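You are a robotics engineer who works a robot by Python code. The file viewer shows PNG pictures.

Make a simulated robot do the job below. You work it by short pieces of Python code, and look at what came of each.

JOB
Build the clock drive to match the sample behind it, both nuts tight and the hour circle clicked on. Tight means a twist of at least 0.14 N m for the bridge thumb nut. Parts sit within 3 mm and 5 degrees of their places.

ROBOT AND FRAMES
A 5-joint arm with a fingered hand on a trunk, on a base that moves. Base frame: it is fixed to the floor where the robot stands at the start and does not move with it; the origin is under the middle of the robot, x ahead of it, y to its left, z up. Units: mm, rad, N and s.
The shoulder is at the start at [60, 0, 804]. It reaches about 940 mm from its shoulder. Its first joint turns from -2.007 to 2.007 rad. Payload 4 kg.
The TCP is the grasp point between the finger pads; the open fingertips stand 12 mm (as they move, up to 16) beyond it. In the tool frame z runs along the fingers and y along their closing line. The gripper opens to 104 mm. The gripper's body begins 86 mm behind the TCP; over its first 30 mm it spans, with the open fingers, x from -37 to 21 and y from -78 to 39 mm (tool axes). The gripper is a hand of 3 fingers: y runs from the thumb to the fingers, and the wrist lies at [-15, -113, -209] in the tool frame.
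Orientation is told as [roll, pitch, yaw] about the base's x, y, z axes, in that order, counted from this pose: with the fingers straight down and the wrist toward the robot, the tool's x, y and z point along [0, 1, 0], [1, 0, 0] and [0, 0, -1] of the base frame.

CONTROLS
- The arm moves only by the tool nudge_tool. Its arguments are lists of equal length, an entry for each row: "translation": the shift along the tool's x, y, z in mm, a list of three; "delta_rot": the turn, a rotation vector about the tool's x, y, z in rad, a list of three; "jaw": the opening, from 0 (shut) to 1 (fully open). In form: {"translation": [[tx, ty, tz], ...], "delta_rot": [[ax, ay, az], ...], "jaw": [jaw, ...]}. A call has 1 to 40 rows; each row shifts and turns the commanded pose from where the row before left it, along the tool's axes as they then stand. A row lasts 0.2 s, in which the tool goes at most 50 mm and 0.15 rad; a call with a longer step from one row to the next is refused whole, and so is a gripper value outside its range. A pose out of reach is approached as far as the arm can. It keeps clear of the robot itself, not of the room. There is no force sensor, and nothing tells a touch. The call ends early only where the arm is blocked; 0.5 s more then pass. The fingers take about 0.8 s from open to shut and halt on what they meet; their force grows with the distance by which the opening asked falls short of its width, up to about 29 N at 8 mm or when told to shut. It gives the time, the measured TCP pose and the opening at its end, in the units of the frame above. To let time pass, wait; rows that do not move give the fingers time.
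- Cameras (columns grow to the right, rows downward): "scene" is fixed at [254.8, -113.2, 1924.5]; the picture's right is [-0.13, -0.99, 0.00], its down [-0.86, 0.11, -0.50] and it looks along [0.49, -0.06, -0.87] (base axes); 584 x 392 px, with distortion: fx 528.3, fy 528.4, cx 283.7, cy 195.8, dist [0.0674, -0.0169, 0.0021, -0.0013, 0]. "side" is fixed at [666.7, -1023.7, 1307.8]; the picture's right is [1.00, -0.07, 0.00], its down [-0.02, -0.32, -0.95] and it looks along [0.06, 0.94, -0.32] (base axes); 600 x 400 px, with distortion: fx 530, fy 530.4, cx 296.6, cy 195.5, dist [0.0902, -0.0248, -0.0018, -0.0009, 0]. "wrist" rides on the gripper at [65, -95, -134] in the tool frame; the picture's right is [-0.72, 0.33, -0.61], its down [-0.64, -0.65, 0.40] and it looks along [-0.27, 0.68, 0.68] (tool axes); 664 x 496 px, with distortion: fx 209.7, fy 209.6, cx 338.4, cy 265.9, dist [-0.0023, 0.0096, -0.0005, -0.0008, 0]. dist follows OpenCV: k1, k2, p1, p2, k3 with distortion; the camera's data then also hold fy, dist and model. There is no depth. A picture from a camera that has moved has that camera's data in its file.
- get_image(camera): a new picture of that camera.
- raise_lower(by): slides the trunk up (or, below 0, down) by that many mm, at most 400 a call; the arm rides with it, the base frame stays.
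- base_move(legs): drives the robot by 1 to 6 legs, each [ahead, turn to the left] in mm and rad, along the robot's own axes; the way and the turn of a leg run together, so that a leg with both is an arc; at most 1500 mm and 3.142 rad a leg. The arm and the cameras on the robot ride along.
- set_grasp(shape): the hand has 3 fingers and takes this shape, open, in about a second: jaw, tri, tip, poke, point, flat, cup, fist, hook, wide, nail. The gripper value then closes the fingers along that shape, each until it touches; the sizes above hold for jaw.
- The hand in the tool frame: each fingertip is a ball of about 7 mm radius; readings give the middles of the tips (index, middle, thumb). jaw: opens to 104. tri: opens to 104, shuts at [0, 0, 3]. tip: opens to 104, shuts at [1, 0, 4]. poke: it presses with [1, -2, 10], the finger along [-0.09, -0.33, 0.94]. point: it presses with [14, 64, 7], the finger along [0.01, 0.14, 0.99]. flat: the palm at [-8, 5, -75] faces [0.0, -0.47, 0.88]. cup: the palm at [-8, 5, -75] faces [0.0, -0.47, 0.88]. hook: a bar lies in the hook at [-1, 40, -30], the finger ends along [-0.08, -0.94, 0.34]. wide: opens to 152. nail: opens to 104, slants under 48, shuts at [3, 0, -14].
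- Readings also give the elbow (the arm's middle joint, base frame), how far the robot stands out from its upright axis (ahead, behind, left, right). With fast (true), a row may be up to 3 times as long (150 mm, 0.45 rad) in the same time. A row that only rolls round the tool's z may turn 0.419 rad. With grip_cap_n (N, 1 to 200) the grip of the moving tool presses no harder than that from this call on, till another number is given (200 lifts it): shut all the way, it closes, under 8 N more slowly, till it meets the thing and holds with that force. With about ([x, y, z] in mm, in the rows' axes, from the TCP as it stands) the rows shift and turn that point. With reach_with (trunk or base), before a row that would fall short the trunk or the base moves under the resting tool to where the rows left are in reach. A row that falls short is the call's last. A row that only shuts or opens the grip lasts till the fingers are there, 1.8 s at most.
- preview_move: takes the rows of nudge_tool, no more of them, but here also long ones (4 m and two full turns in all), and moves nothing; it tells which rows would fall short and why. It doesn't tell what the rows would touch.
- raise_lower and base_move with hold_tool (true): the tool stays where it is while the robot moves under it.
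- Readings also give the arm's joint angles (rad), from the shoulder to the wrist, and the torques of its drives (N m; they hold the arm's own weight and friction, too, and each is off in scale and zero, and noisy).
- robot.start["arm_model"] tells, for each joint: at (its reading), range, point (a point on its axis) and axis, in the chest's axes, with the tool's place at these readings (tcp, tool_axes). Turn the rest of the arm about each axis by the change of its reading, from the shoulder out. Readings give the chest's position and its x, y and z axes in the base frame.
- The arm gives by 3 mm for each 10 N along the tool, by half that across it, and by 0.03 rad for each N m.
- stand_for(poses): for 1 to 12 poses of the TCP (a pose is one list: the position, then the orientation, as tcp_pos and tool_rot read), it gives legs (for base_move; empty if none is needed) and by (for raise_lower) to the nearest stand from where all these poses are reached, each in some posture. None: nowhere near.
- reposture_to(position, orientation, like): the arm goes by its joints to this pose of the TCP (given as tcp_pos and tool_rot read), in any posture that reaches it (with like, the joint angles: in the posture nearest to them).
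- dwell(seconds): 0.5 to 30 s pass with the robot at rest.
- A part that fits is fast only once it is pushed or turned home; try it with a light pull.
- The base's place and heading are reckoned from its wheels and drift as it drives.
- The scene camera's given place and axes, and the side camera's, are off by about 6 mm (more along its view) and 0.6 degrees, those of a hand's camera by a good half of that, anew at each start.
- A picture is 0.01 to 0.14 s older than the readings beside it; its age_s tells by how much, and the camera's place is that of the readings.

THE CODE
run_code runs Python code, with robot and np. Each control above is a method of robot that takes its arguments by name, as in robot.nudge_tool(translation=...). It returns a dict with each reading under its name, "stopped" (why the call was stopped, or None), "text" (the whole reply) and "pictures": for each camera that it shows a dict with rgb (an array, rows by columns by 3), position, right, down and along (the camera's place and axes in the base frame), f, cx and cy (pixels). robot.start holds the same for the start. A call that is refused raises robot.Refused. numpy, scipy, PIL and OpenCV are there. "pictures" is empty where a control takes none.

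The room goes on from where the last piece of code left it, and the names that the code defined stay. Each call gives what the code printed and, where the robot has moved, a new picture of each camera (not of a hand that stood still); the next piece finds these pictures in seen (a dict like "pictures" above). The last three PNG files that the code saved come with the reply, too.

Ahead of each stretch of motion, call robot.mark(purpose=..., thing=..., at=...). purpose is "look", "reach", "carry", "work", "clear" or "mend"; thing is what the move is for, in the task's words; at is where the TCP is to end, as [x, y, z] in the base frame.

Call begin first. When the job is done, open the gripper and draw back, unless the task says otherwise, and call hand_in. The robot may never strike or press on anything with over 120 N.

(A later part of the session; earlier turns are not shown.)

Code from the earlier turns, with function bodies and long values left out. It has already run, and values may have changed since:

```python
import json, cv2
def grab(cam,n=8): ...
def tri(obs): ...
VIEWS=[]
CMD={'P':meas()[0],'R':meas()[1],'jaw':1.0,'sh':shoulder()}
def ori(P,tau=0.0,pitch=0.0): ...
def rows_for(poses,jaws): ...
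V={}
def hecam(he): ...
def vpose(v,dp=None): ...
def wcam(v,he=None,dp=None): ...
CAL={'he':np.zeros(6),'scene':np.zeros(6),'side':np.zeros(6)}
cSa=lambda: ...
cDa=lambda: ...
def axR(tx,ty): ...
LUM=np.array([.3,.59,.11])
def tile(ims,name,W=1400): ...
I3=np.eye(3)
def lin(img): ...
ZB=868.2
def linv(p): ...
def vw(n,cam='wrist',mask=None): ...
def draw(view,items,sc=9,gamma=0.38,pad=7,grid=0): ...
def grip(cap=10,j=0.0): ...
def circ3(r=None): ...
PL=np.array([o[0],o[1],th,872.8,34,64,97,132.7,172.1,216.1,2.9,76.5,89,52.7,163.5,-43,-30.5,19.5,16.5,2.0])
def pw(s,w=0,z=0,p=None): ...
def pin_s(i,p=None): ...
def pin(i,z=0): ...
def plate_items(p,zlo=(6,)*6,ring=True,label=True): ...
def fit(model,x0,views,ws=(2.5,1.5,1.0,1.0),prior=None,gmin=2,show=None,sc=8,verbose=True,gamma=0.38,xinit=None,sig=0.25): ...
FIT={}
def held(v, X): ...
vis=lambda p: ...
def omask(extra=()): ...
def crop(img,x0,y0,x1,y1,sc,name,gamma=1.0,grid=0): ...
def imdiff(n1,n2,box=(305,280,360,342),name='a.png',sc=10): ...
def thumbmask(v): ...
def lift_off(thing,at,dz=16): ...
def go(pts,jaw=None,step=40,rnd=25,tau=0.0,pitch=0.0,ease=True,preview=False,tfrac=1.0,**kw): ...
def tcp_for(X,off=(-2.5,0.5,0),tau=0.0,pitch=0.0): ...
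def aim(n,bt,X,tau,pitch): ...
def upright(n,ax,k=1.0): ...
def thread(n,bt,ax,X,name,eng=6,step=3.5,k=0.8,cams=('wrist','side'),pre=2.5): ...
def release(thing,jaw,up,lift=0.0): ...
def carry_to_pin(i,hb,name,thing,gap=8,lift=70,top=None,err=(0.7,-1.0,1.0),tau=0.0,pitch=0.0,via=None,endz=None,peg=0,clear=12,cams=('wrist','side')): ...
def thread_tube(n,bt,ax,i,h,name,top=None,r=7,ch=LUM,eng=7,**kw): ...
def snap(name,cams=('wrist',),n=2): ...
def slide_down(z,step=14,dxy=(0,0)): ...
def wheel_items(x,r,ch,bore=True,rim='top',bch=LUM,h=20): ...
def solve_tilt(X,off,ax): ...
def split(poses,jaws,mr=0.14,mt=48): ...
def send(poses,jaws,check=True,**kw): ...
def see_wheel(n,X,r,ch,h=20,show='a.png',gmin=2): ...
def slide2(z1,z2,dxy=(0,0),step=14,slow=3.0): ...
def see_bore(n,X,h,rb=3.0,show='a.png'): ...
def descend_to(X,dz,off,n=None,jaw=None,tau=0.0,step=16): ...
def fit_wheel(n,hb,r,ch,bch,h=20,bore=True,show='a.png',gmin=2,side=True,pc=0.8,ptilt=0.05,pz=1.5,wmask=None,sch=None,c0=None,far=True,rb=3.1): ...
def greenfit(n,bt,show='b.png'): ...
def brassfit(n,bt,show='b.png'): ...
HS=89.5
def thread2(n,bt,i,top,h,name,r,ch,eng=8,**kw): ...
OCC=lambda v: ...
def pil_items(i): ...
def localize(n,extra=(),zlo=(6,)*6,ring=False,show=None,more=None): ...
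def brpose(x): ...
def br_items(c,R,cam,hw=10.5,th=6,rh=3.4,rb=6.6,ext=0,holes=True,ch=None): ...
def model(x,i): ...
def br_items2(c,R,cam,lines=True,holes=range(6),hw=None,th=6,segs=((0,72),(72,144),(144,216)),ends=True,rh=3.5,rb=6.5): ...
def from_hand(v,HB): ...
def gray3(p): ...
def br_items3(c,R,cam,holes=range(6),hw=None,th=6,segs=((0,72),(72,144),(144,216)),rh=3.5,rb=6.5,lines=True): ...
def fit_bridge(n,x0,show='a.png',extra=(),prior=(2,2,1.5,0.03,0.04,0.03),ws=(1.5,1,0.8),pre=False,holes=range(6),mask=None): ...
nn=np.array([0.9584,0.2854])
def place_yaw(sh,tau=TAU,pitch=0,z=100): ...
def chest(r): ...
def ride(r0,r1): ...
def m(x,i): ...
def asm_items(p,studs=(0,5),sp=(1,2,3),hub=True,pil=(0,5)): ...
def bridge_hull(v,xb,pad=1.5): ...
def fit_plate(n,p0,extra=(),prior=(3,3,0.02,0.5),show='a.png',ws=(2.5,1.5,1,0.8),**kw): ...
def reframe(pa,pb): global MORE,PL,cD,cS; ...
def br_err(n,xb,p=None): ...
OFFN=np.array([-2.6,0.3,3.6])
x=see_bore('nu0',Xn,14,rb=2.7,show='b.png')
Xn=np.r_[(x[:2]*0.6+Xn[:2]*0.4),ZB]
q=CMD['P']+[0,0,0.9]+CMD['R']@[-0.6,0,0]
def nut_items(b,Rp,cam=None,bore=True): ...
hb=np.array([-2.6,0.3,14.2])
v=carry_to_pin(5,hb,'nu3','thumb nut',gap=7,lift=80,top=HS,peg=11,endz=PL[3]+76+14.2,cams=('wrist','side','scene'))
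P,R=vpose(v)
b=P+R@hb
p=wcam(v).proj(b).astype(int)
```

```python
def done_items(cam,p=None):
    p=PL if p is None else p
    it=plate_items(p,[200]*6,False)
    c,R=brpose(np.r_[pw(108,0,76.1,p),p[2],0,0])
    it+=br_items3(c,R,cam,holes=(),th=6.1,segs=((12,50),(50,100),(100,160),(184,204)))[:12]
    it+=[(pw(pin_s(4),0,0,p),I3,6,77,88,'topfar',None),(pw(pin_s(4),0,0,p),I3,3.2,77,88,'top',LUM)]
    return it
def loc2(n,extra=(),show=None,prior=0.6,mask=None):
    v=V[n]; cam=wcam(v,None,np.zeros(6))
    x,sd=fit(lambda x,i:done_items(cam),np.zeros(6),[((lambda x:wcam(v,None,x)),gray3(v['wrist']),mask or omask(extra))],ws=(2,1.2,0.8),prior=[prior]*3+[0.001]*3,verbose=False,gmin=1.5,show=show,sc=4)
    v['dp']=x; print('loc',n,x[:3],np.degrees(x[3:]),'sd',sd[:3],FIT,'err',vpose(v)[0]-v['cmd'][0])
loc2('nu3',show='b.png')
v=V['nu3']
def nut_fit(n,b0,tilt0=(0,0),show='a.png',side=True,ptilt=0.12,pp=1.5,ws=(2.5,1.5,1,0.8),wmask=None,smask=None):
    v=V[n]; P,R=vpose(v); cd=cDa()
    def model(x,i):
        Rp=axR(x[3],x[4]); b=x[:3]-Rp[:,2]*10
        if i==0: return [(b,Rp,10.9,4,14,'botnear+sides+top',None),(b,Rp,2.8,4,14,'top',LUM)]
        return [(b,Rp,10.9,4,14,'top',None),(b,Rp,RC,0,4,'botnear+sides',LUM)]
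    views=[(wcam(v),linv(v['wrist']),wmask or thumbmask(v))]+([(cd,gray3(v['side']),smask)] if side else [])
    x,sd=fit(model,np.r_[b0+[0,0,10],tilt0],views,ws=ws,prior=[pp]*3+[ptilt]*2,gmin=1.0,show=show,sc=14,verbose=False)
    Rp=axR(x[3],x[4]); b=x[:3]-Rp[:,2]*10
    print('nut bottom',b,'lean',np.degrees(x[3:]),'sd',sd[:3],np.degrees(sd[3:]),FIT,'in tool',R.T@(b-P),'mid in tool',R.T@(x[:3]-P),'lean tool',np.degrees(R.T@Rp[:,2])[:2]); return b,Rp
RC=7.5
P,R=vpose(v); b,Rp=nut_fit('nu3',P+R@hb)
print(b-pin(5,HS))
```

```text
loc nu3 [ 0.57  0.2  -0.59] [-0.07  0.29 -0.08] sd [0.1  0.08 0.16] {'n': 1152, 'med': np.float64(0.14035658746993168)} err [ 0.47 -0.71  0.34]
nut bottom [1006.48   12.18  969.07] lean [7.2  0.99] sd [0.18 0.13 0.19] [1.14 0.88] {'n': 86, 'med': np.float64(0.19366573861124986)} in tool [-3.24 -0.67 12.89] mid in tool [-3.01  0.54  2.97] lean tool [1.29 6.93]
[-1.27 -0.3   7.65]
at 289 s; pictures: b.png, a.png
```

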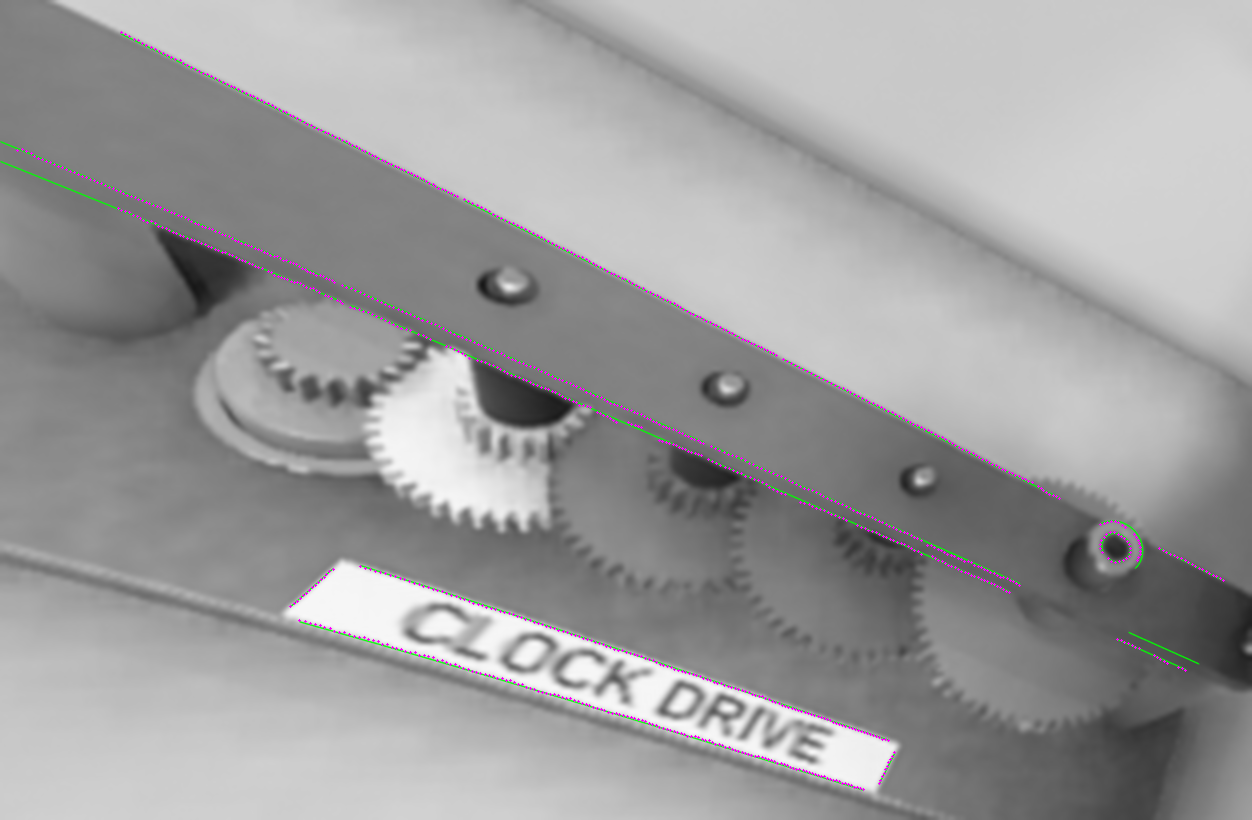

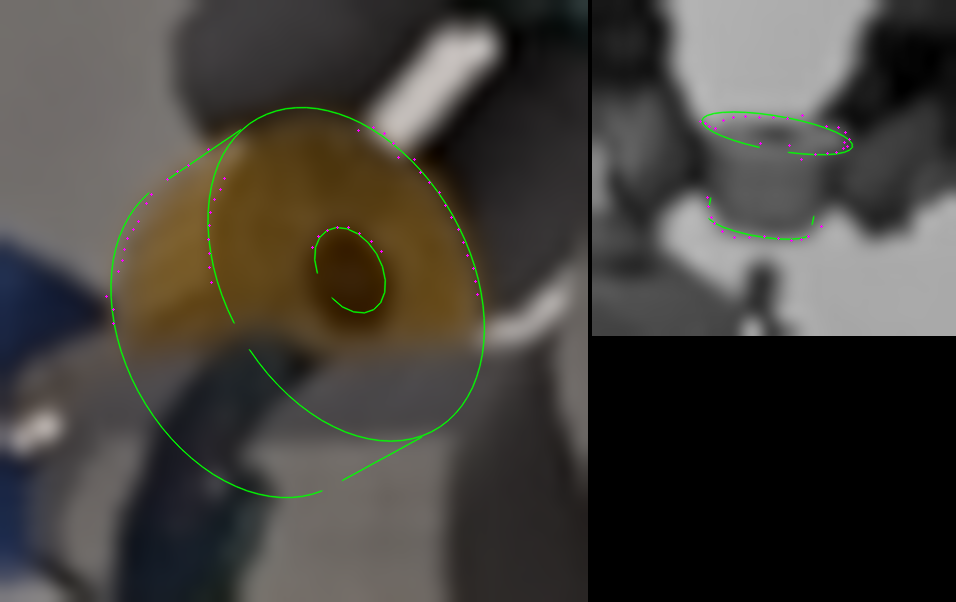

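```python
v=V['nu3']; v['wrist']=grab('wrist',24); v['side']=grab('side',30)
def enh(img,box,sc,lo=None,hi=None,grid=5,gray=False):
    x0,y0,x1,y1=box; a=img.astype(np.float32)
    if gray: a=np.repeat((a@LUM)[...,None],3,2)
    s=a[y0:y1,x0:x1]; lo=np.percentile(s,1) if lo is None else lo; hi=np.percentile(s,97) if hi is None else hi
    return crop(np.clip((a-lo)/(hi-lo),0,1)*255,x0,y0,x1,y1,sc,None,1.0,grid)
tile([enh(V[n]['wrist']['avg'],(312,285,352,320),17) for n in ('nu2','nu3')]+[enh(v['side']['avg'],(406,167,432,194),24,gray=g) for g in (False,True)],'a.png')
```

```text
at 289 s; pictures: a.png
```

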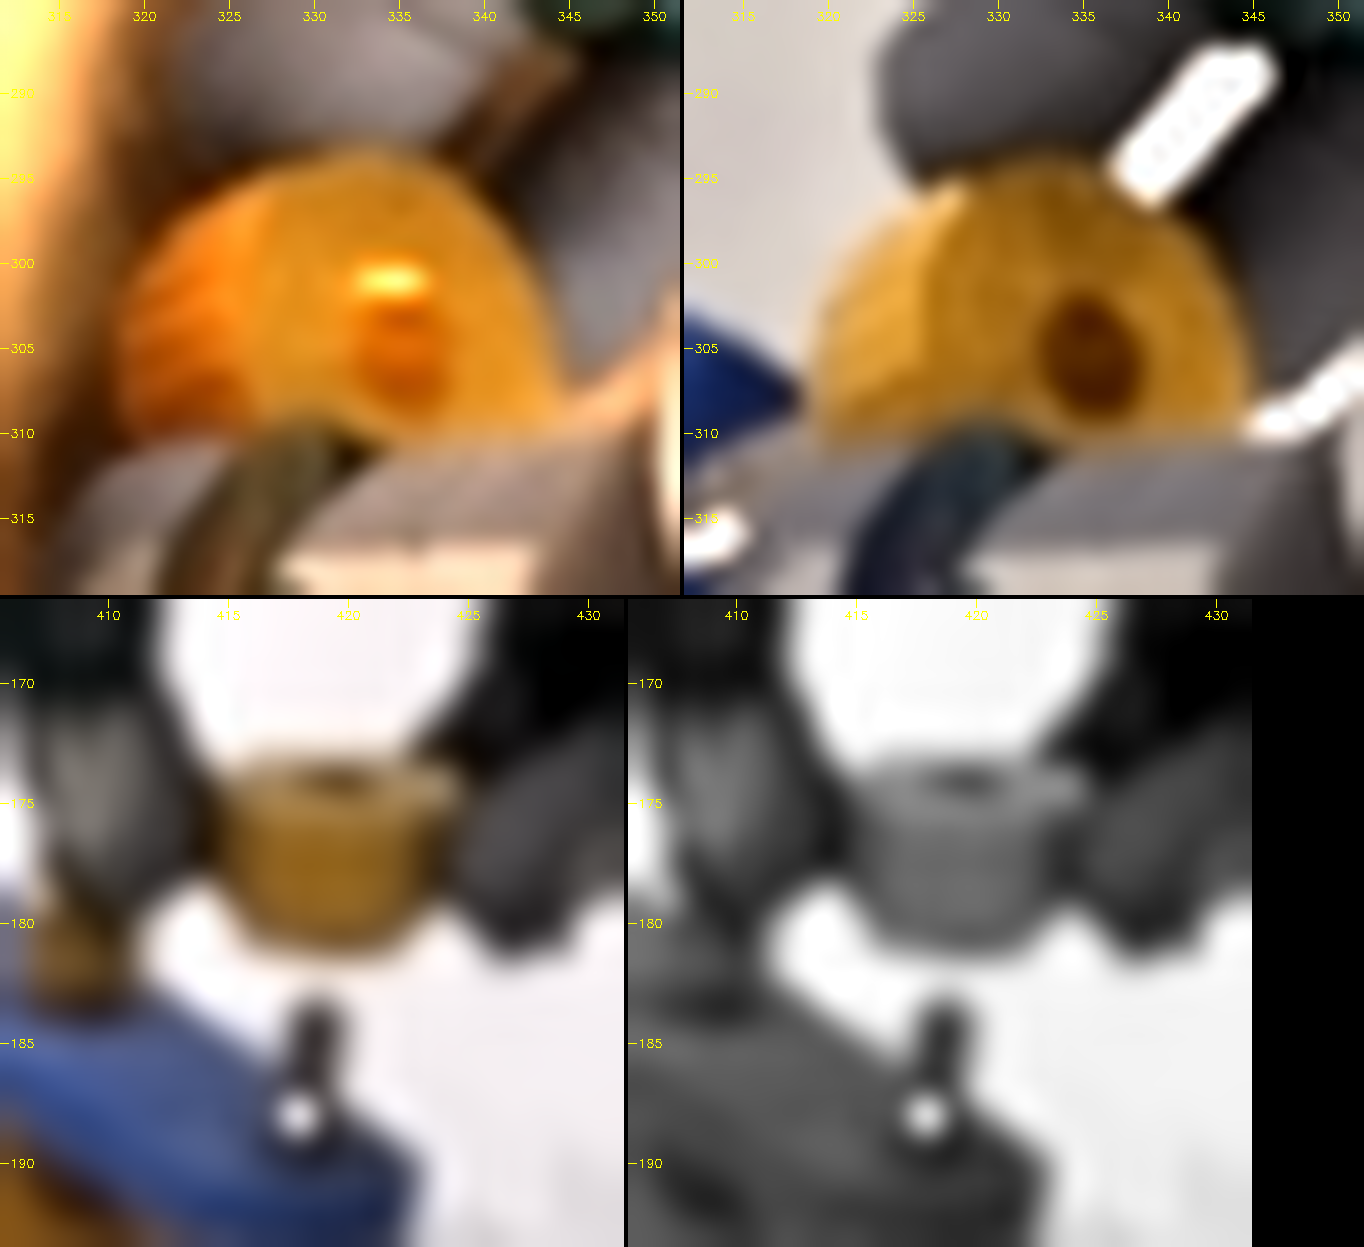

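```python
def blob(img,box,dark=True,thr=0.5):
    x0,y0,x1,y1=box; g=(lin(img)@LUM)[y0:y1,x0:x1]; g=cv2.resize(g.astype(np.float32),None,fx=8,fy=8,interpolation=cv2.INTER_CUBIC)
    if not dark: g=-g
    t=g.min()+thr*(np.median(np.r_[g[0],g[:,0],g[:,-1]])-g.min()); m=(g<t).astype(np.uint8); n,lab=cv2.connectedComponents(m); m=lab==lab.flat[g.argmin()]
    yy,xx=np.nonzero(m); return np.array([x0+(xx.mean()+.5)/8-.5,y0+(yy.mean()+.5)/8-.5]),np.sqrt(m.sum()/64/np.pi)
v=V['nu3']; uv,rad=blob(v['wrist']['avg'],(330,299,341,310)); print(uv,rad)
hc=hecam(CAL['he']); 
for z in (-0.5,0.3,1.0): print(z,hc.atz(uv,z))
print('TCP z at pick',vpose(V['nu2'])[0][2],vpose(V['nu1'])[0][2])
us,_=blob(v['side']['avg'],(416,173,423,176),thr=0.5)
cd=cDa(); print(us,cd.proj(pin(5,HS)),cd.proj(pin(5,HS+21)))
for dp in (np.zeros(6),v['dp']):
    c=wcam(v,None,dp); X,e=tri([(c,uv),(cd,np.array([419.4,174.05]))]); P,R=vpose(v,dp); print(X-pin(5,HS),e,R.T@(X-P))
```

```text
[335.4  305.72] 3.4405157887240856
-0.5 [-3.42  0.54 -0.5 ]
0.3 [-3.82  1.12  0.3 ]
1.0 [-4.17  1.64  1.  ]
TCP z at pick 882.2458993533264 881.8359673145063
[419.12 174.6 ] [418.71 183.96] [419.46 174.26]
[-0.48 -0.78 21.64] [array([ 0.07, -0.08]), array([-0.04,  0.03])] [-3.45  0.64 -0.52]
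[-0.3  -0.31 21.52] [array([ 0.04, -0.05]), array([-0.02,  0.01])] [-3.2   0.25 -0.99]
at 289 s; pictures: none, as the robot has not moved
```

```python
A=CMD['P']+[0.35,0.45,0]
ps=[A+[0,0,-z] for z in (2.5,5.5,8,9.5,10.6)]
send([(q,ori(q)) for q in ps],[0.0]*len(ps))
v=snap('nu4',('wrist','side'),n=16)
loc2('nu4'); P,R=vpose(v)
uv,rad=blob(v['wrist']['avg'],(330,299,341,310)); print(uv,rad,v['r']['fingertips'],v['r']['joint torques'],V['nu3']['r']['joint torques'])
print('bottom if not slipped',P+R@[-3.3,0.4,13.4]-pin(5,HS))
tile([enh(V[n]['wrist']['avg'],(312,285,352,320),17) for n in ('nu3','nu4')]+[enh(V[n]['side']['avg'],(406,167,432,196),24) for n in ('nu3','nu4')],'a.png')
```

```text
t 289.9 tcp [1007.    16.8  973.4] err [-0.19  0.26  2.38] rot err(deg) [-0.06  0.17  0.13] w 14.6 stop None
loc nu4 [ 0.19 -0.35 -0.51] [-0.05  0.31 -0.09] sd [0.09 0.07 0.15] {'n': 1174, 'med': np.float64(0.13942091785115304)} err [0.18 0.27 0.84]
[335.14 306.1 ] 3.0724383740179464 [[5.4, 14.0, 3.8], [-10.0, 14.2, 4.1], [0.3, -16.3, 3.3]] [-0.39, -22.76, 0.32, -7.38, -0.04, -0.89, 0.07] [0.08, -22.56, 0.25, -7.53, -0.06, -0.73, 0.04]
bottom if not slipped [-0.15  1.04 -2.96]
at 290 s; pictures: scene, wrist, side, a.png
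```

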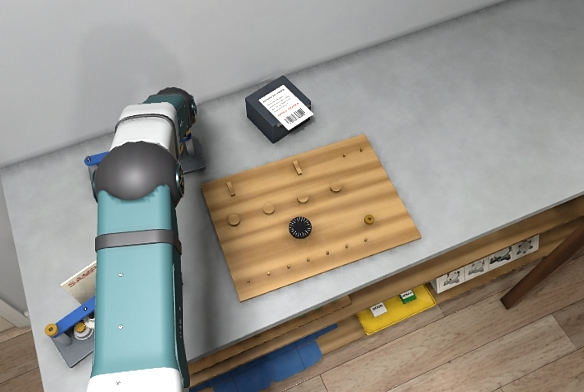

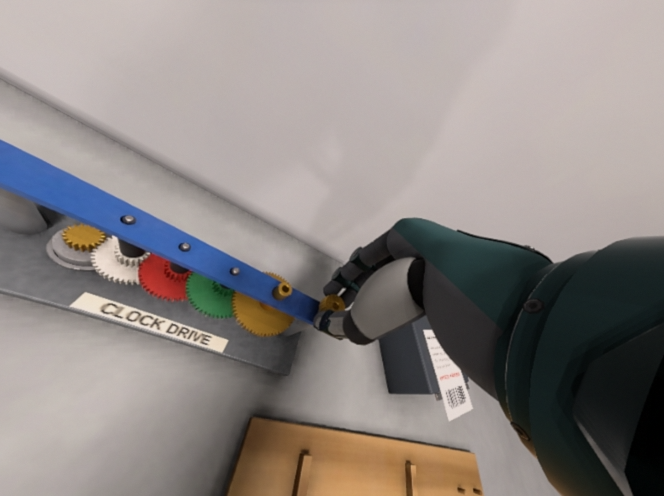

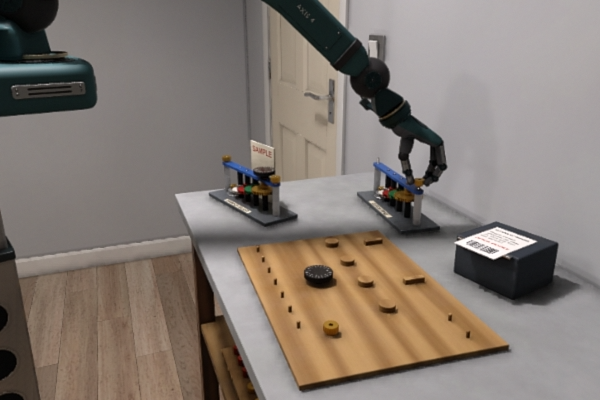

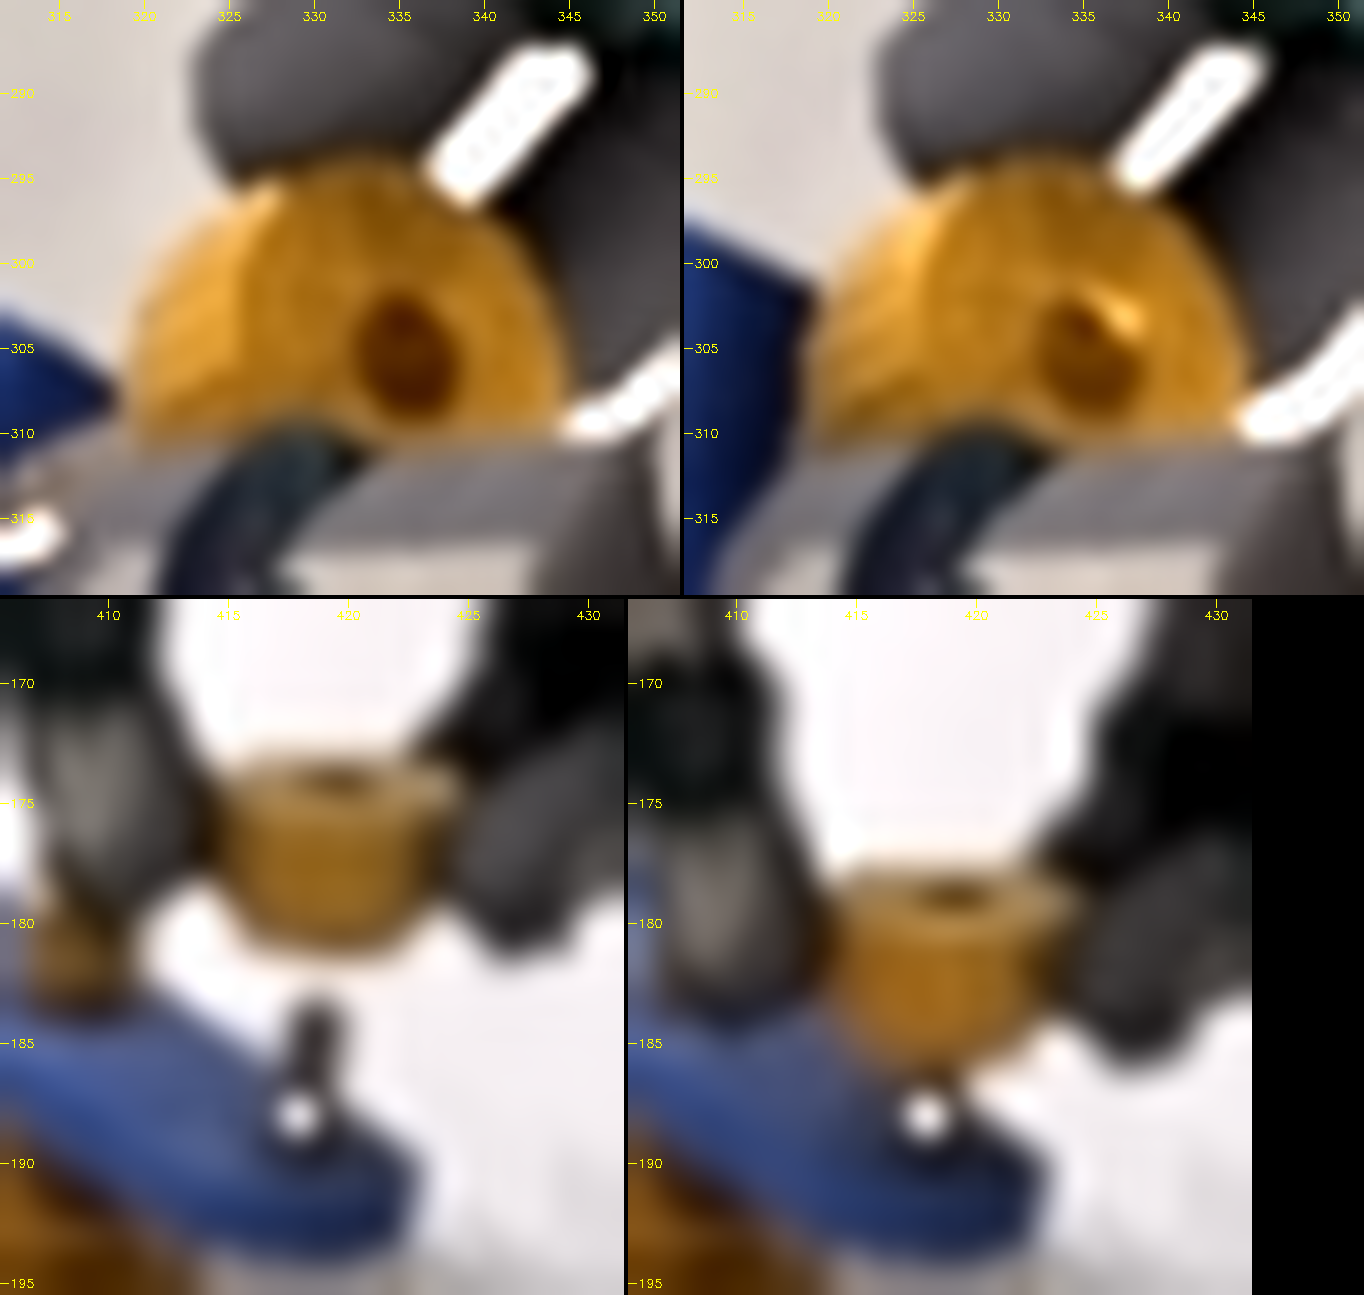

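```python
A=CMD['P']+[0.1,-0.5,0]
ps=[A+[0,0,-z] for z in (1.5,3,4)]
send([(q,ori(q)) for q in ps],[0.0]*len(ps))
v=snap('nu5',('wrist','side'),n=16)
loc2('nu5'); P,R=vpose(v)
print(v['r']['fingertips'],v['r']['joint torques'],V['nu4']['r']['joint torques'])
print('bottom if not slipped',P+R@[-3.3,0.4,13.4]-pin(5,HS))
tile([enh(V[n]['wrist']['avg'],(312,285,352,320),17) for n in ('nu4','nu5')]+[enh(V[n]['side']['avg'],(406,167,432,196),24) for n in ('nu4','nu5')],'a.png')
```

```text
t 290.8 tcp [1007.7   15.4  968.6] err [ 0.41 -0.64  1.58] rot err(deg) [-0.06  0.17  0.09] w 14.6 stop None
loc nu5 [ 0.35  0.36 -0.27] [-0.07  0.34 -0.07] sd [0.09 0.07 0.15] {'n': 1160, 'med': np.float64(0.12415197507390377)} err [ 0.41 -0.2   0.88]
[[5.4, 14.0, 3.8], [-10.0, 14.2, 4.1], [0.3, -16.3, 3.3]] [0.07, -22.85, 0.26, -7.4, -0.05, -0.86, 0.02] [-0.39, -22.76, 0.32, -7.38, -0.04, -0.89, 0.07]
bottom if not slipped [ 0.17  0.05 -6.92]
at 291 s; pictures: scene, wrist, side, a.png
```

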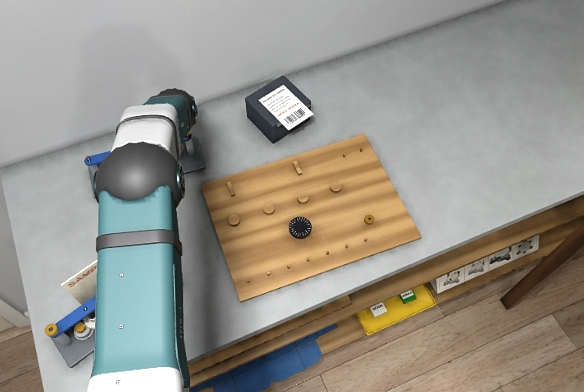

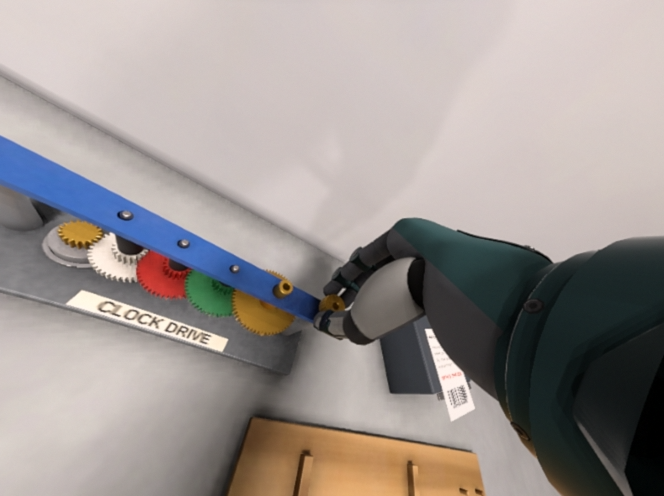

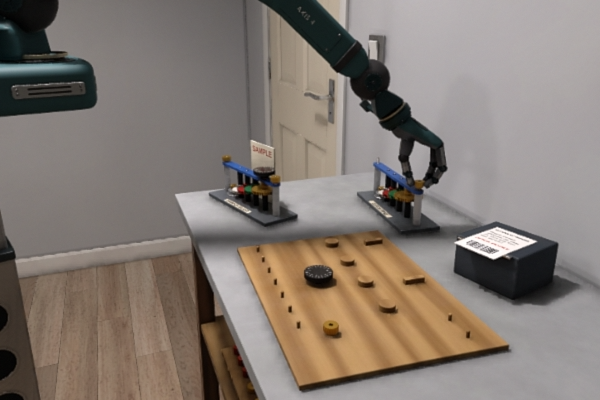

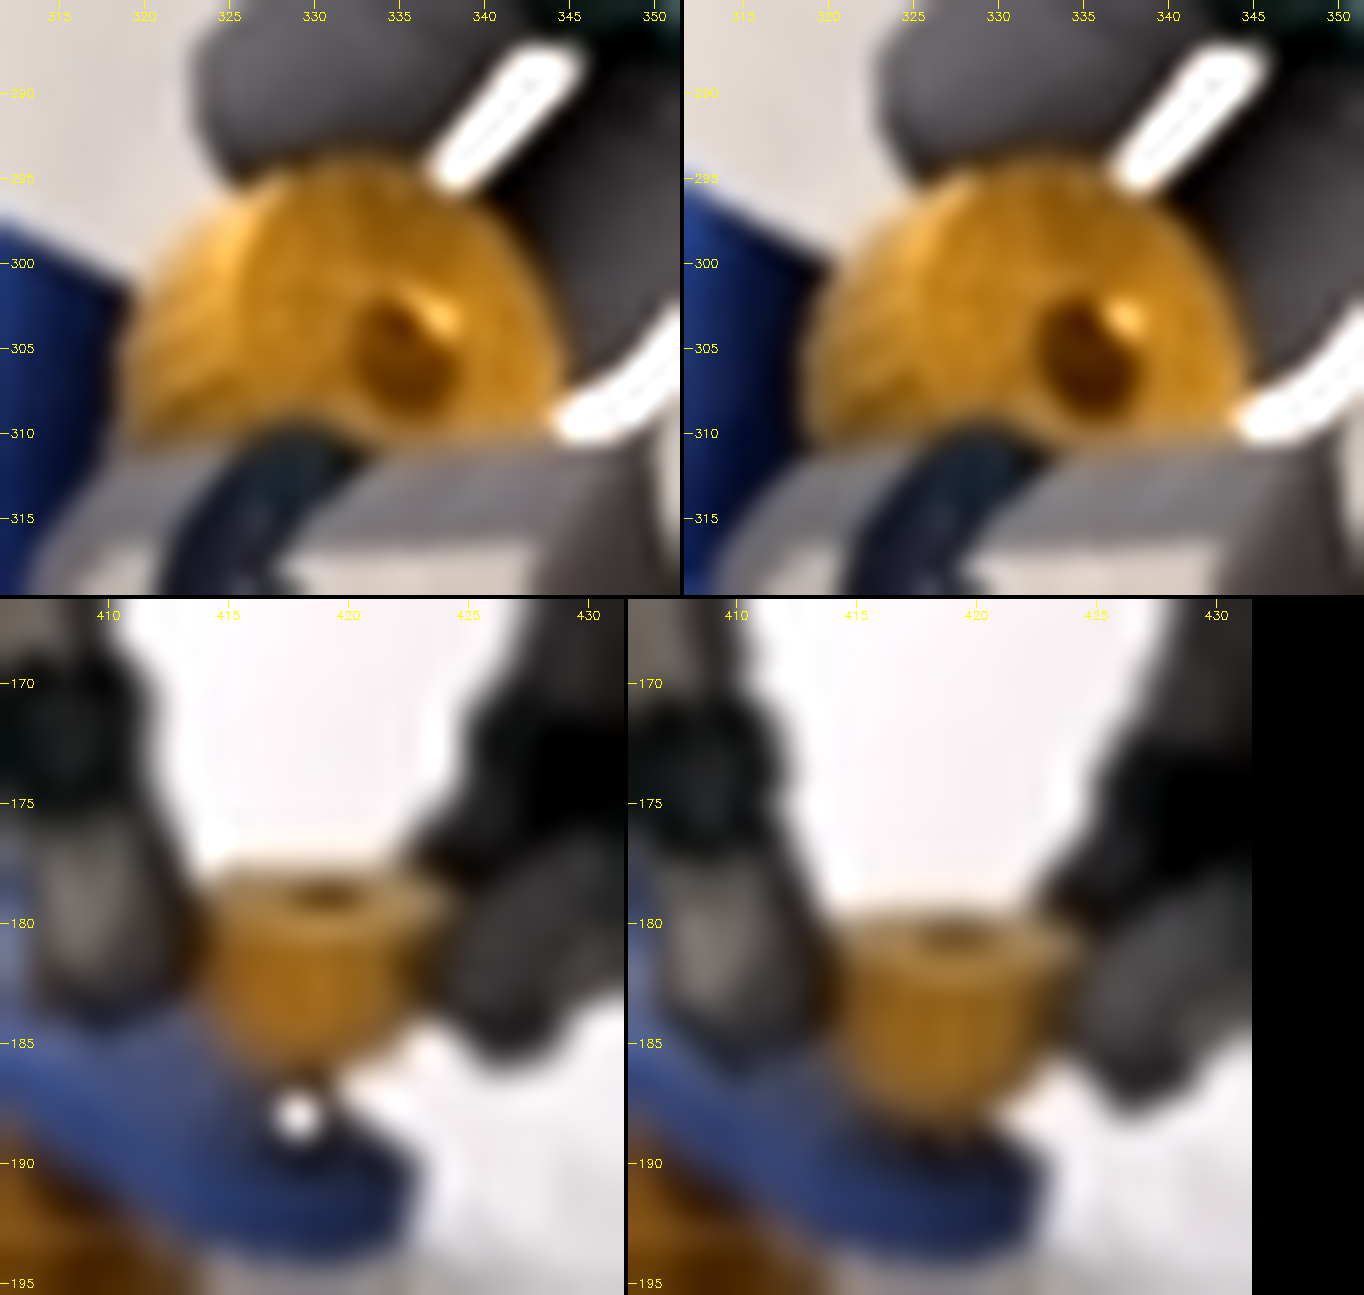

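```python
A=CMD['P'].copy()
ps=[A+[0,0,-z] for z in (1.5,3,4.2)]
send([(q,ori(q)) for q in ps],[0.0]*len(ps))
v=snap('nu6',('wrist','side'),n=16)
loc2('nu6'); P,R=vpose(v)
print(v['r']['fingertips'],v['r']['joint torques'],V['nu5']['r']['joint torques'])
print('bottom if not slipped',P+R@[-3.3,0.4,13.4]-pin(5,HS))
tile([enh(V[n]['wrist']['avg'],(312,285,352,320),17) for n in ('nu5','nu6')]+[enh(V[n]['side']['avg'],(406,167,432,196),24) for n in ('nu5','nu6')],'a.png')
```

```text
t 291.9 tcp [1006.8   17.5  966.4] err [-0.49  1.46  3.58] rot err(deg) [-0.17  0.23  0.09] w 14.6 stop None
loc nu6 [ 0.54 -0.39 -0.73] [-0.07  0.3  -0.06] sd [0.09 0.07 0.15] {'n': 1191, 'med': np.float64(0.1367904030320156)} err [0.58 0.4  2.27]
[[5.9, 13.1, 3.5], [-10.0, 14.2, 4.1], [0.3, -16.3, 3.3]] [-1.51, -20.11, 0.17, -6.25, -0.06, -0.49, 0.13] [0.07, -22.85, 0.26, -7.4, -0.05, -0.86, 0.02]
bottom if not slipped [ 0.37  0.68 -9.74]
at 292 s; pictures: scene, wrist, side, a.png
```

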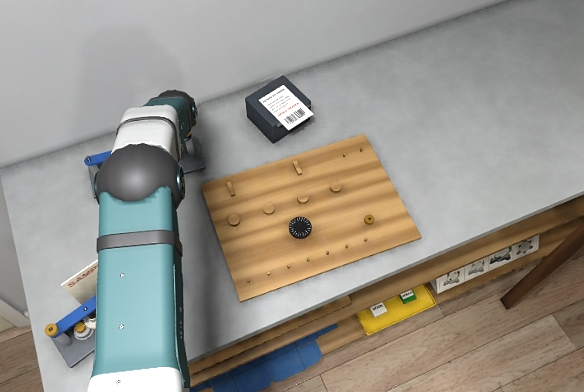

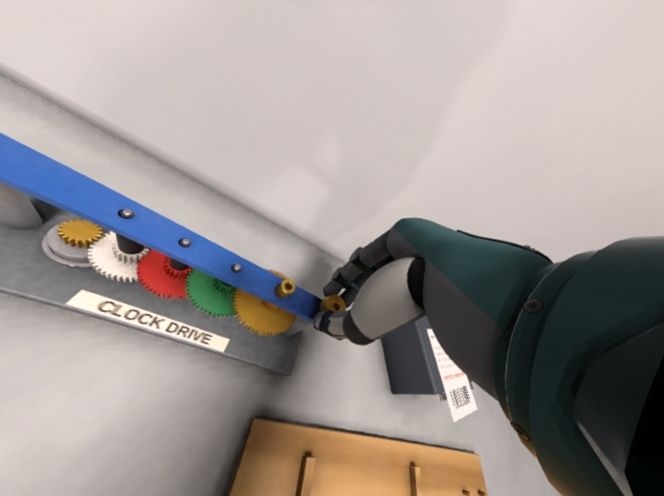

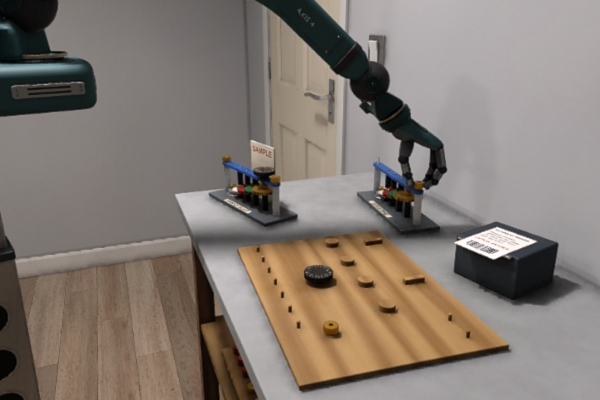

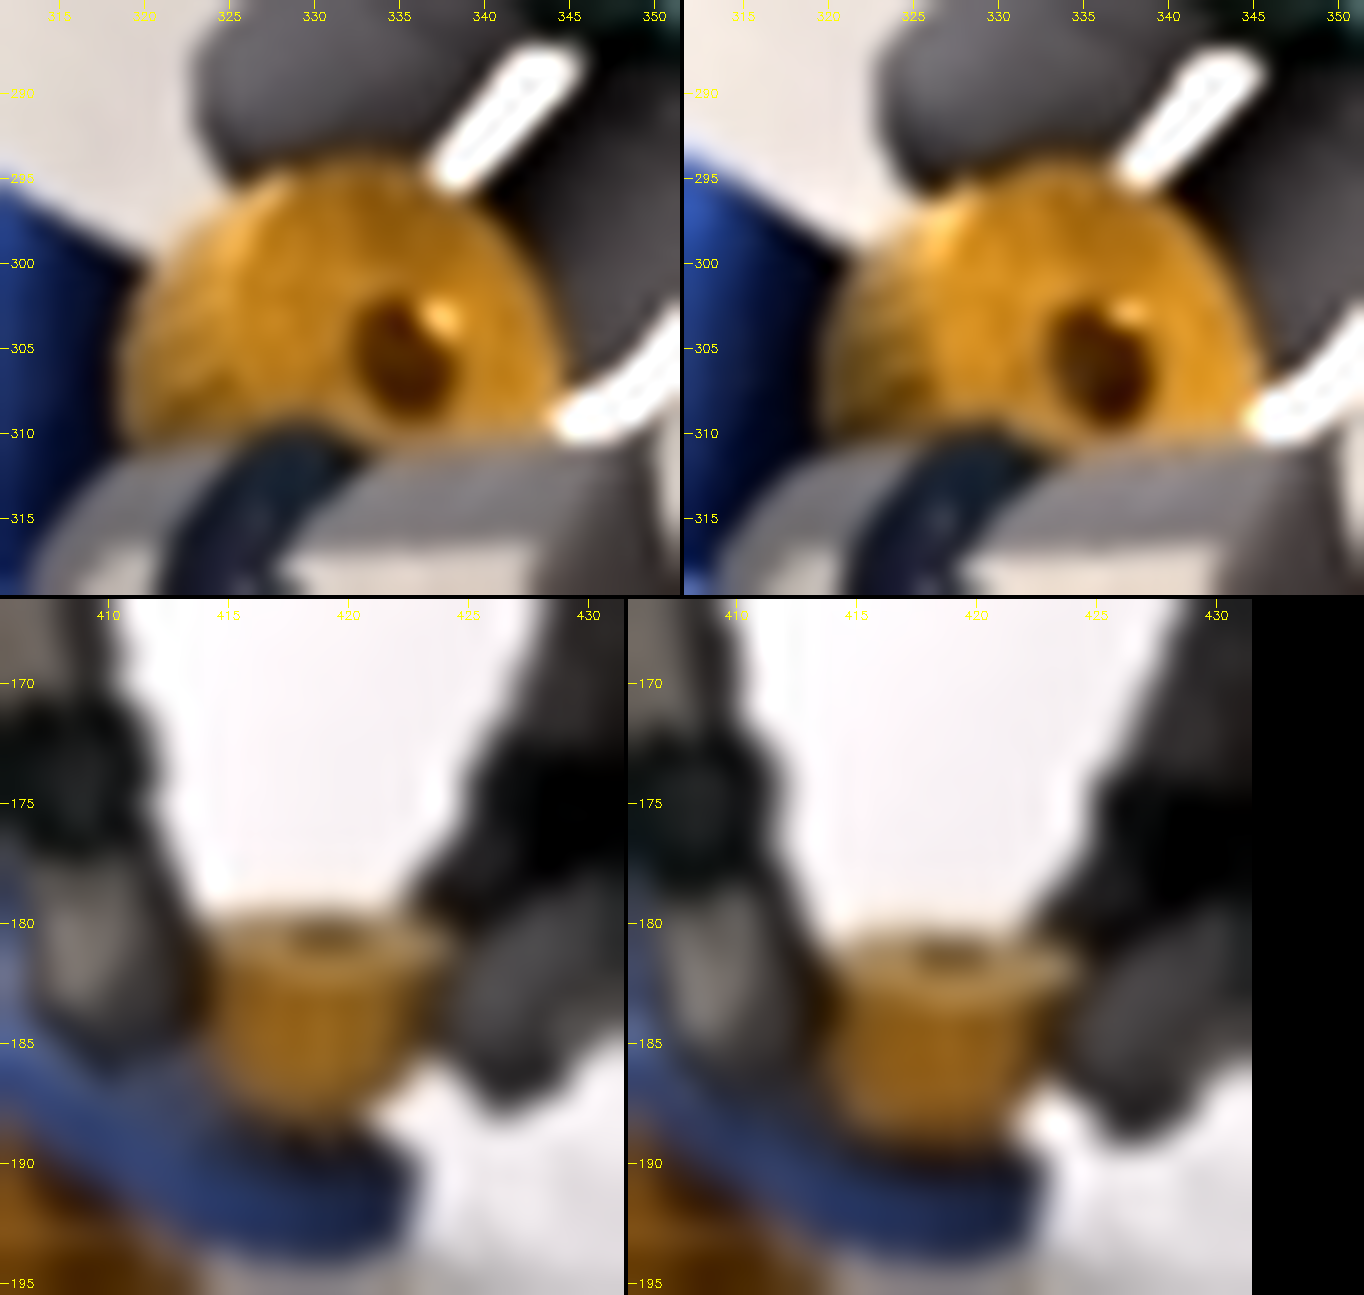

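```python
D=[]
for v in VIEWS:
    t=np.array(v['r']['fingertips']); w=v['r']['gripper_width']
    if w>25: D.append((v['name'],w,*t[2],t[0,1],t[1,1]))
for d in D: print(d)
A=np.array([d[1:] for d in D]); print(A.mean(0), np.polyfit(A[:,0],A[:,2],1))
tile([enh(V['nu0']['wrist']['avg'],(300,305,355,360),10),crop(V['br1']['side']['avg'],355,195,430,270,9,None,0.6,10),crop(V['k0']['side']['avg'],375,115,440,175,10,None,0.6,10),crop(V['nu1']['side']['avg'],380,250,460,320,8,None,0.6,10)],'a.png')
```

```text
('b0', 103.7, np.float64(0.0), np.float64(-59.4), np.float64(2.6), np.float64(58.1), np.float64(58.9))
('b1', 103.7, np.float64(0.0), np.float64(-59.4), np.float64(2.6), np.float64(58.1), np.float64(58.9))
('b2', 103.7, np.float64(0.0), np.float64(-59.4), np.float64(2.6), np.float64(58.1), np.float64(58.9))
('b3', 103.7, np.float64(0.0), np.float64(-59.4), np.float64(2.6), np.float64(58.1), np.float64(58.9))
('m1', 39.2, np.float64(0.0), np.float64(-28.0), np.float64(3.1), np.float64(27.2), np.float64(26.9))
('m2', 39.2, np.float64(0.0), np.float64(-28.0), np.float64(3.1), np.float64(27.2), np.float64(26.9))
('m8', 29.3, np.float64(0.4), np.float64(-23.0), np.float64(3.7), np.float64(22.6), np.float64(20.9))
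('f1', 29.3, np.float64(0.4), np.float64(-23.0), np.float64(3.7), np.float64(22.6), np.float64(20.9))
('f5', 28.1, np.float64(0.1), np.float64(-21.2), np.float64(2.5), np.float64(22.6), np.float64(21.1))
('g1', 28.1, np.float64(0.1), np.float64(-21.2), np.float64(2.5), np.float64(22.6), np.float64(21.1))
('h1', 25.7, np.float64(-0.6), np.float64(-22.6), np.float64(2.7), np.float64(21.2), np.float64(20.9))
('i1', 29.7, np.float64(-0.7), np.float64(-23.2), np.float64(2.7), np.float64(21.4), np.float64(20.6))
('w1', 31.0, np.float64(-0.1), np.float64(-22.7), np.float64(3.0), np.float64(21.8), np.float64(22.8))
('w2', 29.5, np.float64(0.5), np.float64(-21.8), np.float64(3.0), np.float64(21.2), np.float64(21.7))
('w5', 29.9, np.float64(-0.3), np.float64(-22.7), np.float64(2.6), np.float64(23.6), np.float64(22.2))
('r1', 30.9, np.float64(-0.7), np.float64(-22.9), np.float64(3.3), np.float64(22.8), np.float64(21.3))
('n1', 29.8, np.float64(-0.7), np.float64(-23.1), np.float64(3.2), np.float64(21.4), np.float64(23.0))
('q1', 31.5, np.float64(-0.4), np.float64(-23.2), np.float64(2.9), np.float64(21.2), np.float64(22.4))
('s1', 31.0, np.float64(-0.3), np.float64(-21.8), np.float64(2.1), np.float64(20.9), np.float64(21.3))
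('e1', 28.4, np.float64(-1.1), np.float64(-23.2), np.float64(3.2), np.float64(21.6), np.float64(21.9))
('k1', 32.0, np.float64(-0.1), np.float64(-22.9), np.float64(2.9), np.float64(23.0), np.float64(21.3))
('l1', 29.4, np.float64(0.1), np.float64(-22.6), np.float64(2.7), np.float64(22.4), np.float64(22.9))
('j1', 28.6, np.float64(0.2), np.float64(-22.3), np.float64(3.4), np.float64(21.4), np.float64(22.2))
('j5', 28.3, np.float64(-0.9), np.float64(-22.0), np.float64(3.2), np.float64(20.6), np.float64(20.4))
('k0', 28.3, np.float64(-0.9), np.float64(-22.0), np.float64(3.2), np.float64(20.6), np.float64(20.4))
('br0', 38.6, np.float64(-0.2), np.float64(-26.9), np.float64(2.9), np.float64(26.7), np.float64(26.9))
('br1', 33.7, np.float64(-0.2), np.float64(-25.0), np.float64(3.8), np.float64(23.8), np.float64(23.3))
('nu0', 37.6, np.float64(-0.3), np.float64(-27.3), np.float64(2.9), np.float64(24.8), np.float64(24.8))
('nu1', 33.0, np.float64(0.1), np.float64(-24.0), np.float64(2.4), np.float64(22.8), np.float64(22.4))
[ 41.2   -0.19 -28.42   2.93  27.6   27.45] [-0.5  -7.99]
at 292 s; pictures: a.png
```

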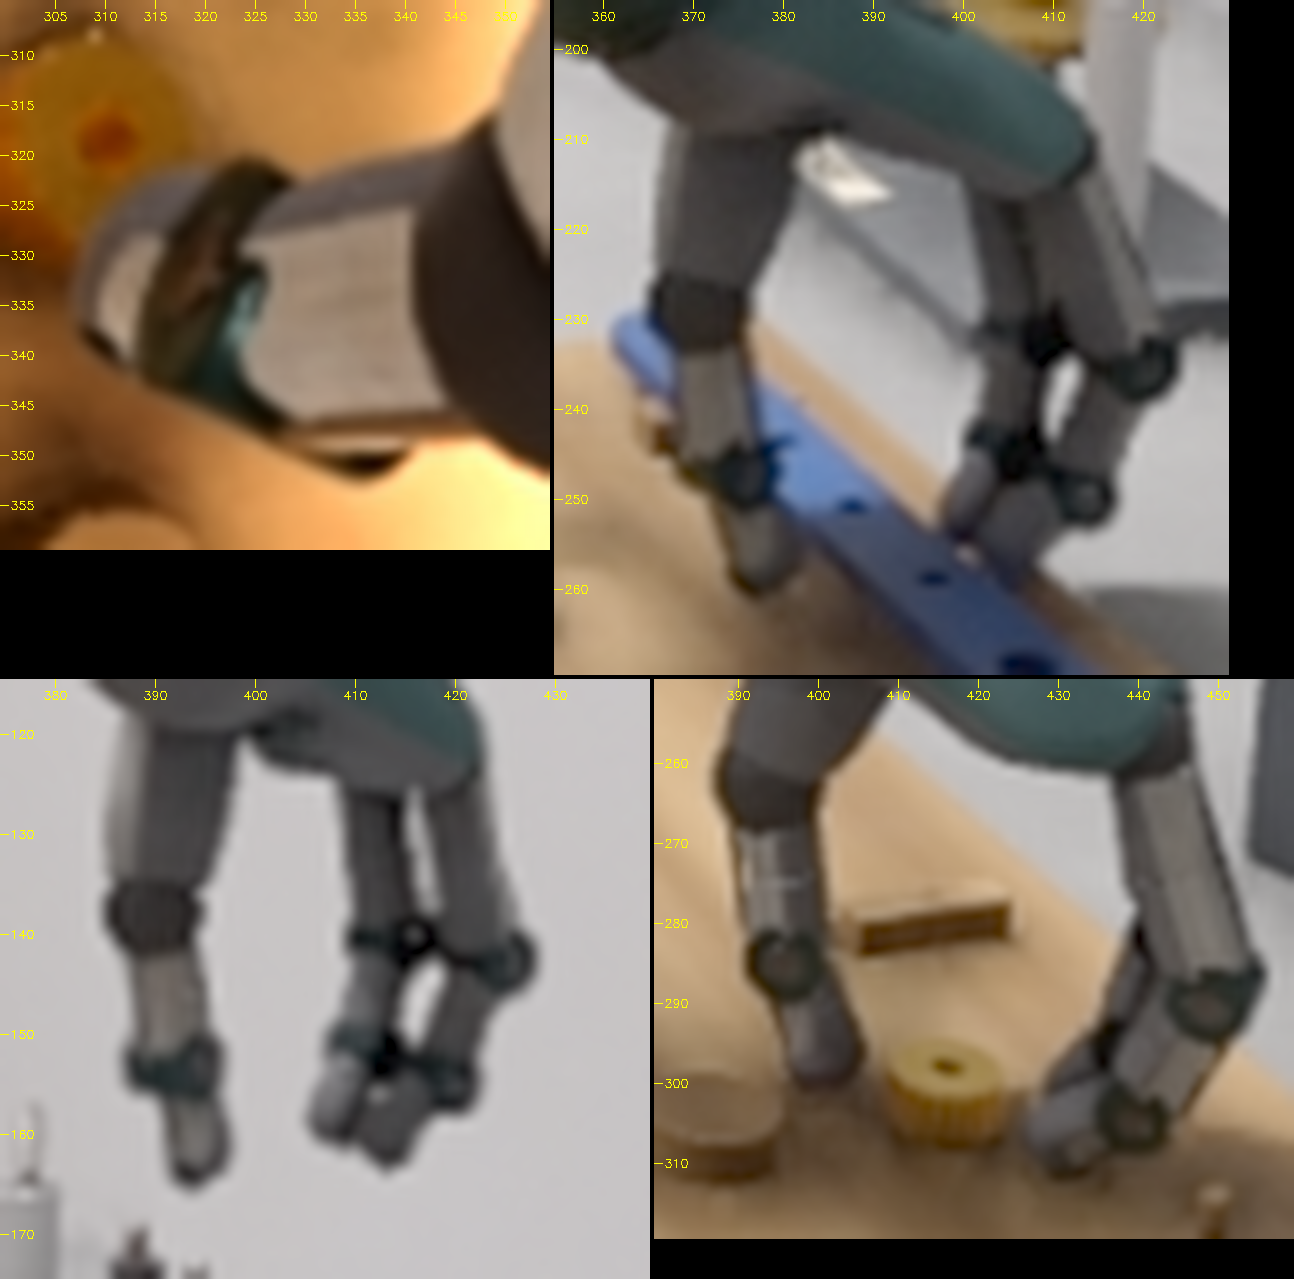

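```python
cs=cSa(); Wp=np.array([cs.atz(p,ZB-5) for p in [(20,162),(150,122),(230,96)]]); print('wall behind pins',(Wp[:,:2]@nn).round(),pin(0)[:2]@nn,pin(5)[:2]@nn)
EO=np.array([0.4,-0.1,0.9])
def thumb_at(j): return np.array([-0.2,-7.9-51.7*j,2.95])
def orbit_pose(i,th,rad,z,j,off=(0,0)):
    X=pin(i,z)+[rad*np.cos(th)+off[0],rad*np.sin(th)+off[1],0]-EO; P=tcp_for(X,thumb_at(j)); return P,ori(P)
JO=0.42; P0=CMD['P'].copy()
th0=np.arctan2(*(CMD['R']@[0.15,-1,0])[1::-1]); st=np.radians(22.5)
poses=[(P0+[0,0,1.0],CMD['R']),(P0+[0,0,1.5],CMD['R'])]; jaws=[0.25,JO]
rads=[27,22,18.5]+[16.7]*17
for k,rd in enumerate(rads):
    poses.append(orbit_pose(5,th0-st*(k-3)*(0.0 if k<3 else 1),rd,91.0-1.0*k/20,JO,(0.4,0))); jaws.append(JO)
print(np.degrees(th0),[p[0].round(1).tolist() for p in poses[:7]])
print(robot.preview_move(**rows_for(poses,jaws))['text'])
```

```text
wall behind pins [1119. 1109. 1105.] 992.4058276089488 969.3942029072273
169.61584083002265 [[1007.3, 16.0, 963.8], [1007.3, 16.0, 964.3], [1010.8, 16.7, 965.0], [1015.7, 15.8, 964.9], [1019.2, 15.1, 964.9], [1020.9, 14.8, 964.8], [1023.3, 21.1, 964.8]]
every row is in reach
fingertips at the last pose, as now bent (base frame): [[1034.0, 20.0, 961.0], [1035.0, 3.0, 961.0], [1005.0, 15.0, 962.0]]
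at 292 s; pictures: scene, wrist, side
```

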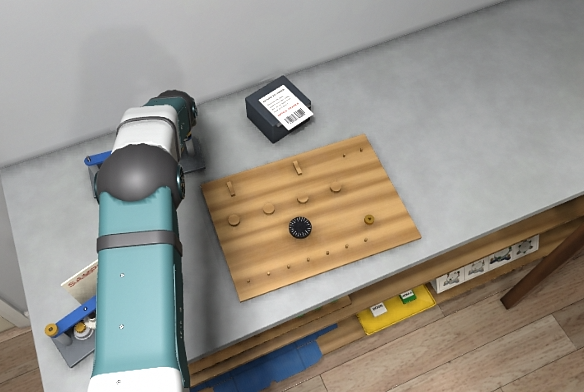

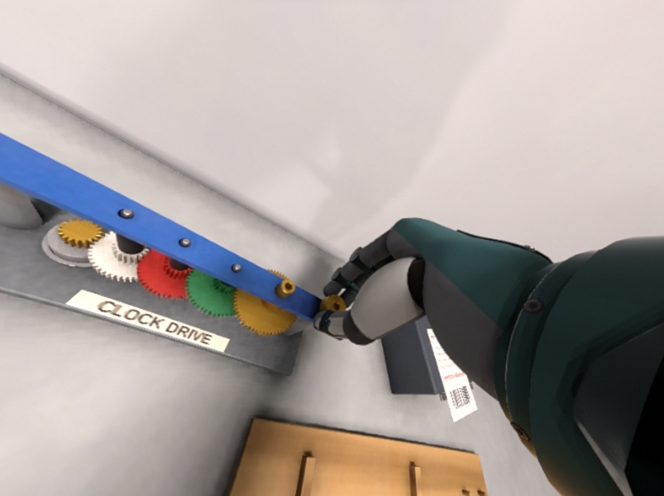

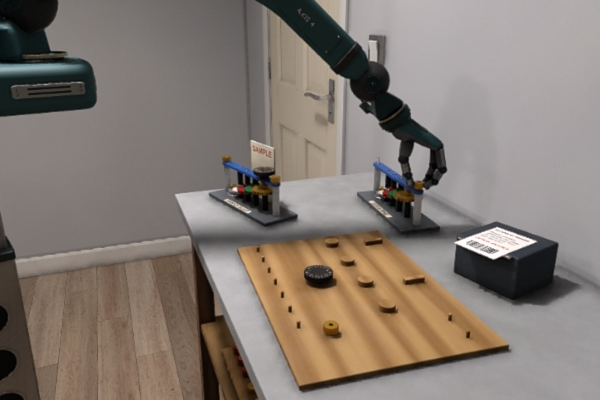

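```python
JO=0.34; P0=CMD['P'].copy()
robot.mark(purpose='work',thing='thumb nut',at=orbit_pose(5,th0,16.7,90,JO)[0].round().tolist())
poses=[(P0+[0,0,1.0],CMD['R']),(P0+[0,0,1.6],CMD['R'])]; jaws=[0.24,JO]
rads=[22.5,18.8]+[16.7]*17
for k,rd in enumerate(rads):
    poses.append(orbit_pose(5,th0-st*max(k-2,0),rd,91.0-1.0*k/19,JO,(0.4,0))); jaws.append(JO)
send(poses,jaws)
v=snap('nu7',('wrist','side'),n=16)
loc2('nu7'); P,R=vpose(v); t=P+R@np.array(v['r']['fingertips'][2])
print(v['r']['fingertips'],v['r']['joint torques'],'thumb rel',t-pin(5),np.linalg.norm((t-pin(5))[:2]))
p=wcam(v).proj(pin(5,90)).astype(int)
tile([enh(v['wrist']['avg'],(p[0]-22,p[1]-20,p[0]+22,p[1]+20),15),draw(vw('nu7'),nut_items(pin(5,80.3),I3),sc=13,pad=9)]+[enh(V[n]['side']['avg'],(406,167,432,196),24) for n in ('nu6','nu7')],'a.png')
```

```text
t 297.1 tcp [1017.2   14.8  963.4] err [ 0.4  -0.14 -0.62] rot err(deg) [-0.29  0.17  0.15] w 36.4 stop None
loc nu7 [ 0.56  0.26 -0.88] [-0.09  0.34 -0.05] sd [0.08 0.07 0.15] {'n': 1267, 'med': np.float64(0.14767553910465164)} err [ 0.71  0.26 -1.62]
[[6.0, 25.3, 3.6], [-11.3, 25.3, 4.0], [0.5, -26.4, 2.8]] [-0.57, -23.57, 0.48, -8.37, -0.04, -1.14, 0.12] thumb rel [-16.62   4.18  87.72] 17.13536788424008
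at 297 s; pictures: scene, wrist, side, a.png
```

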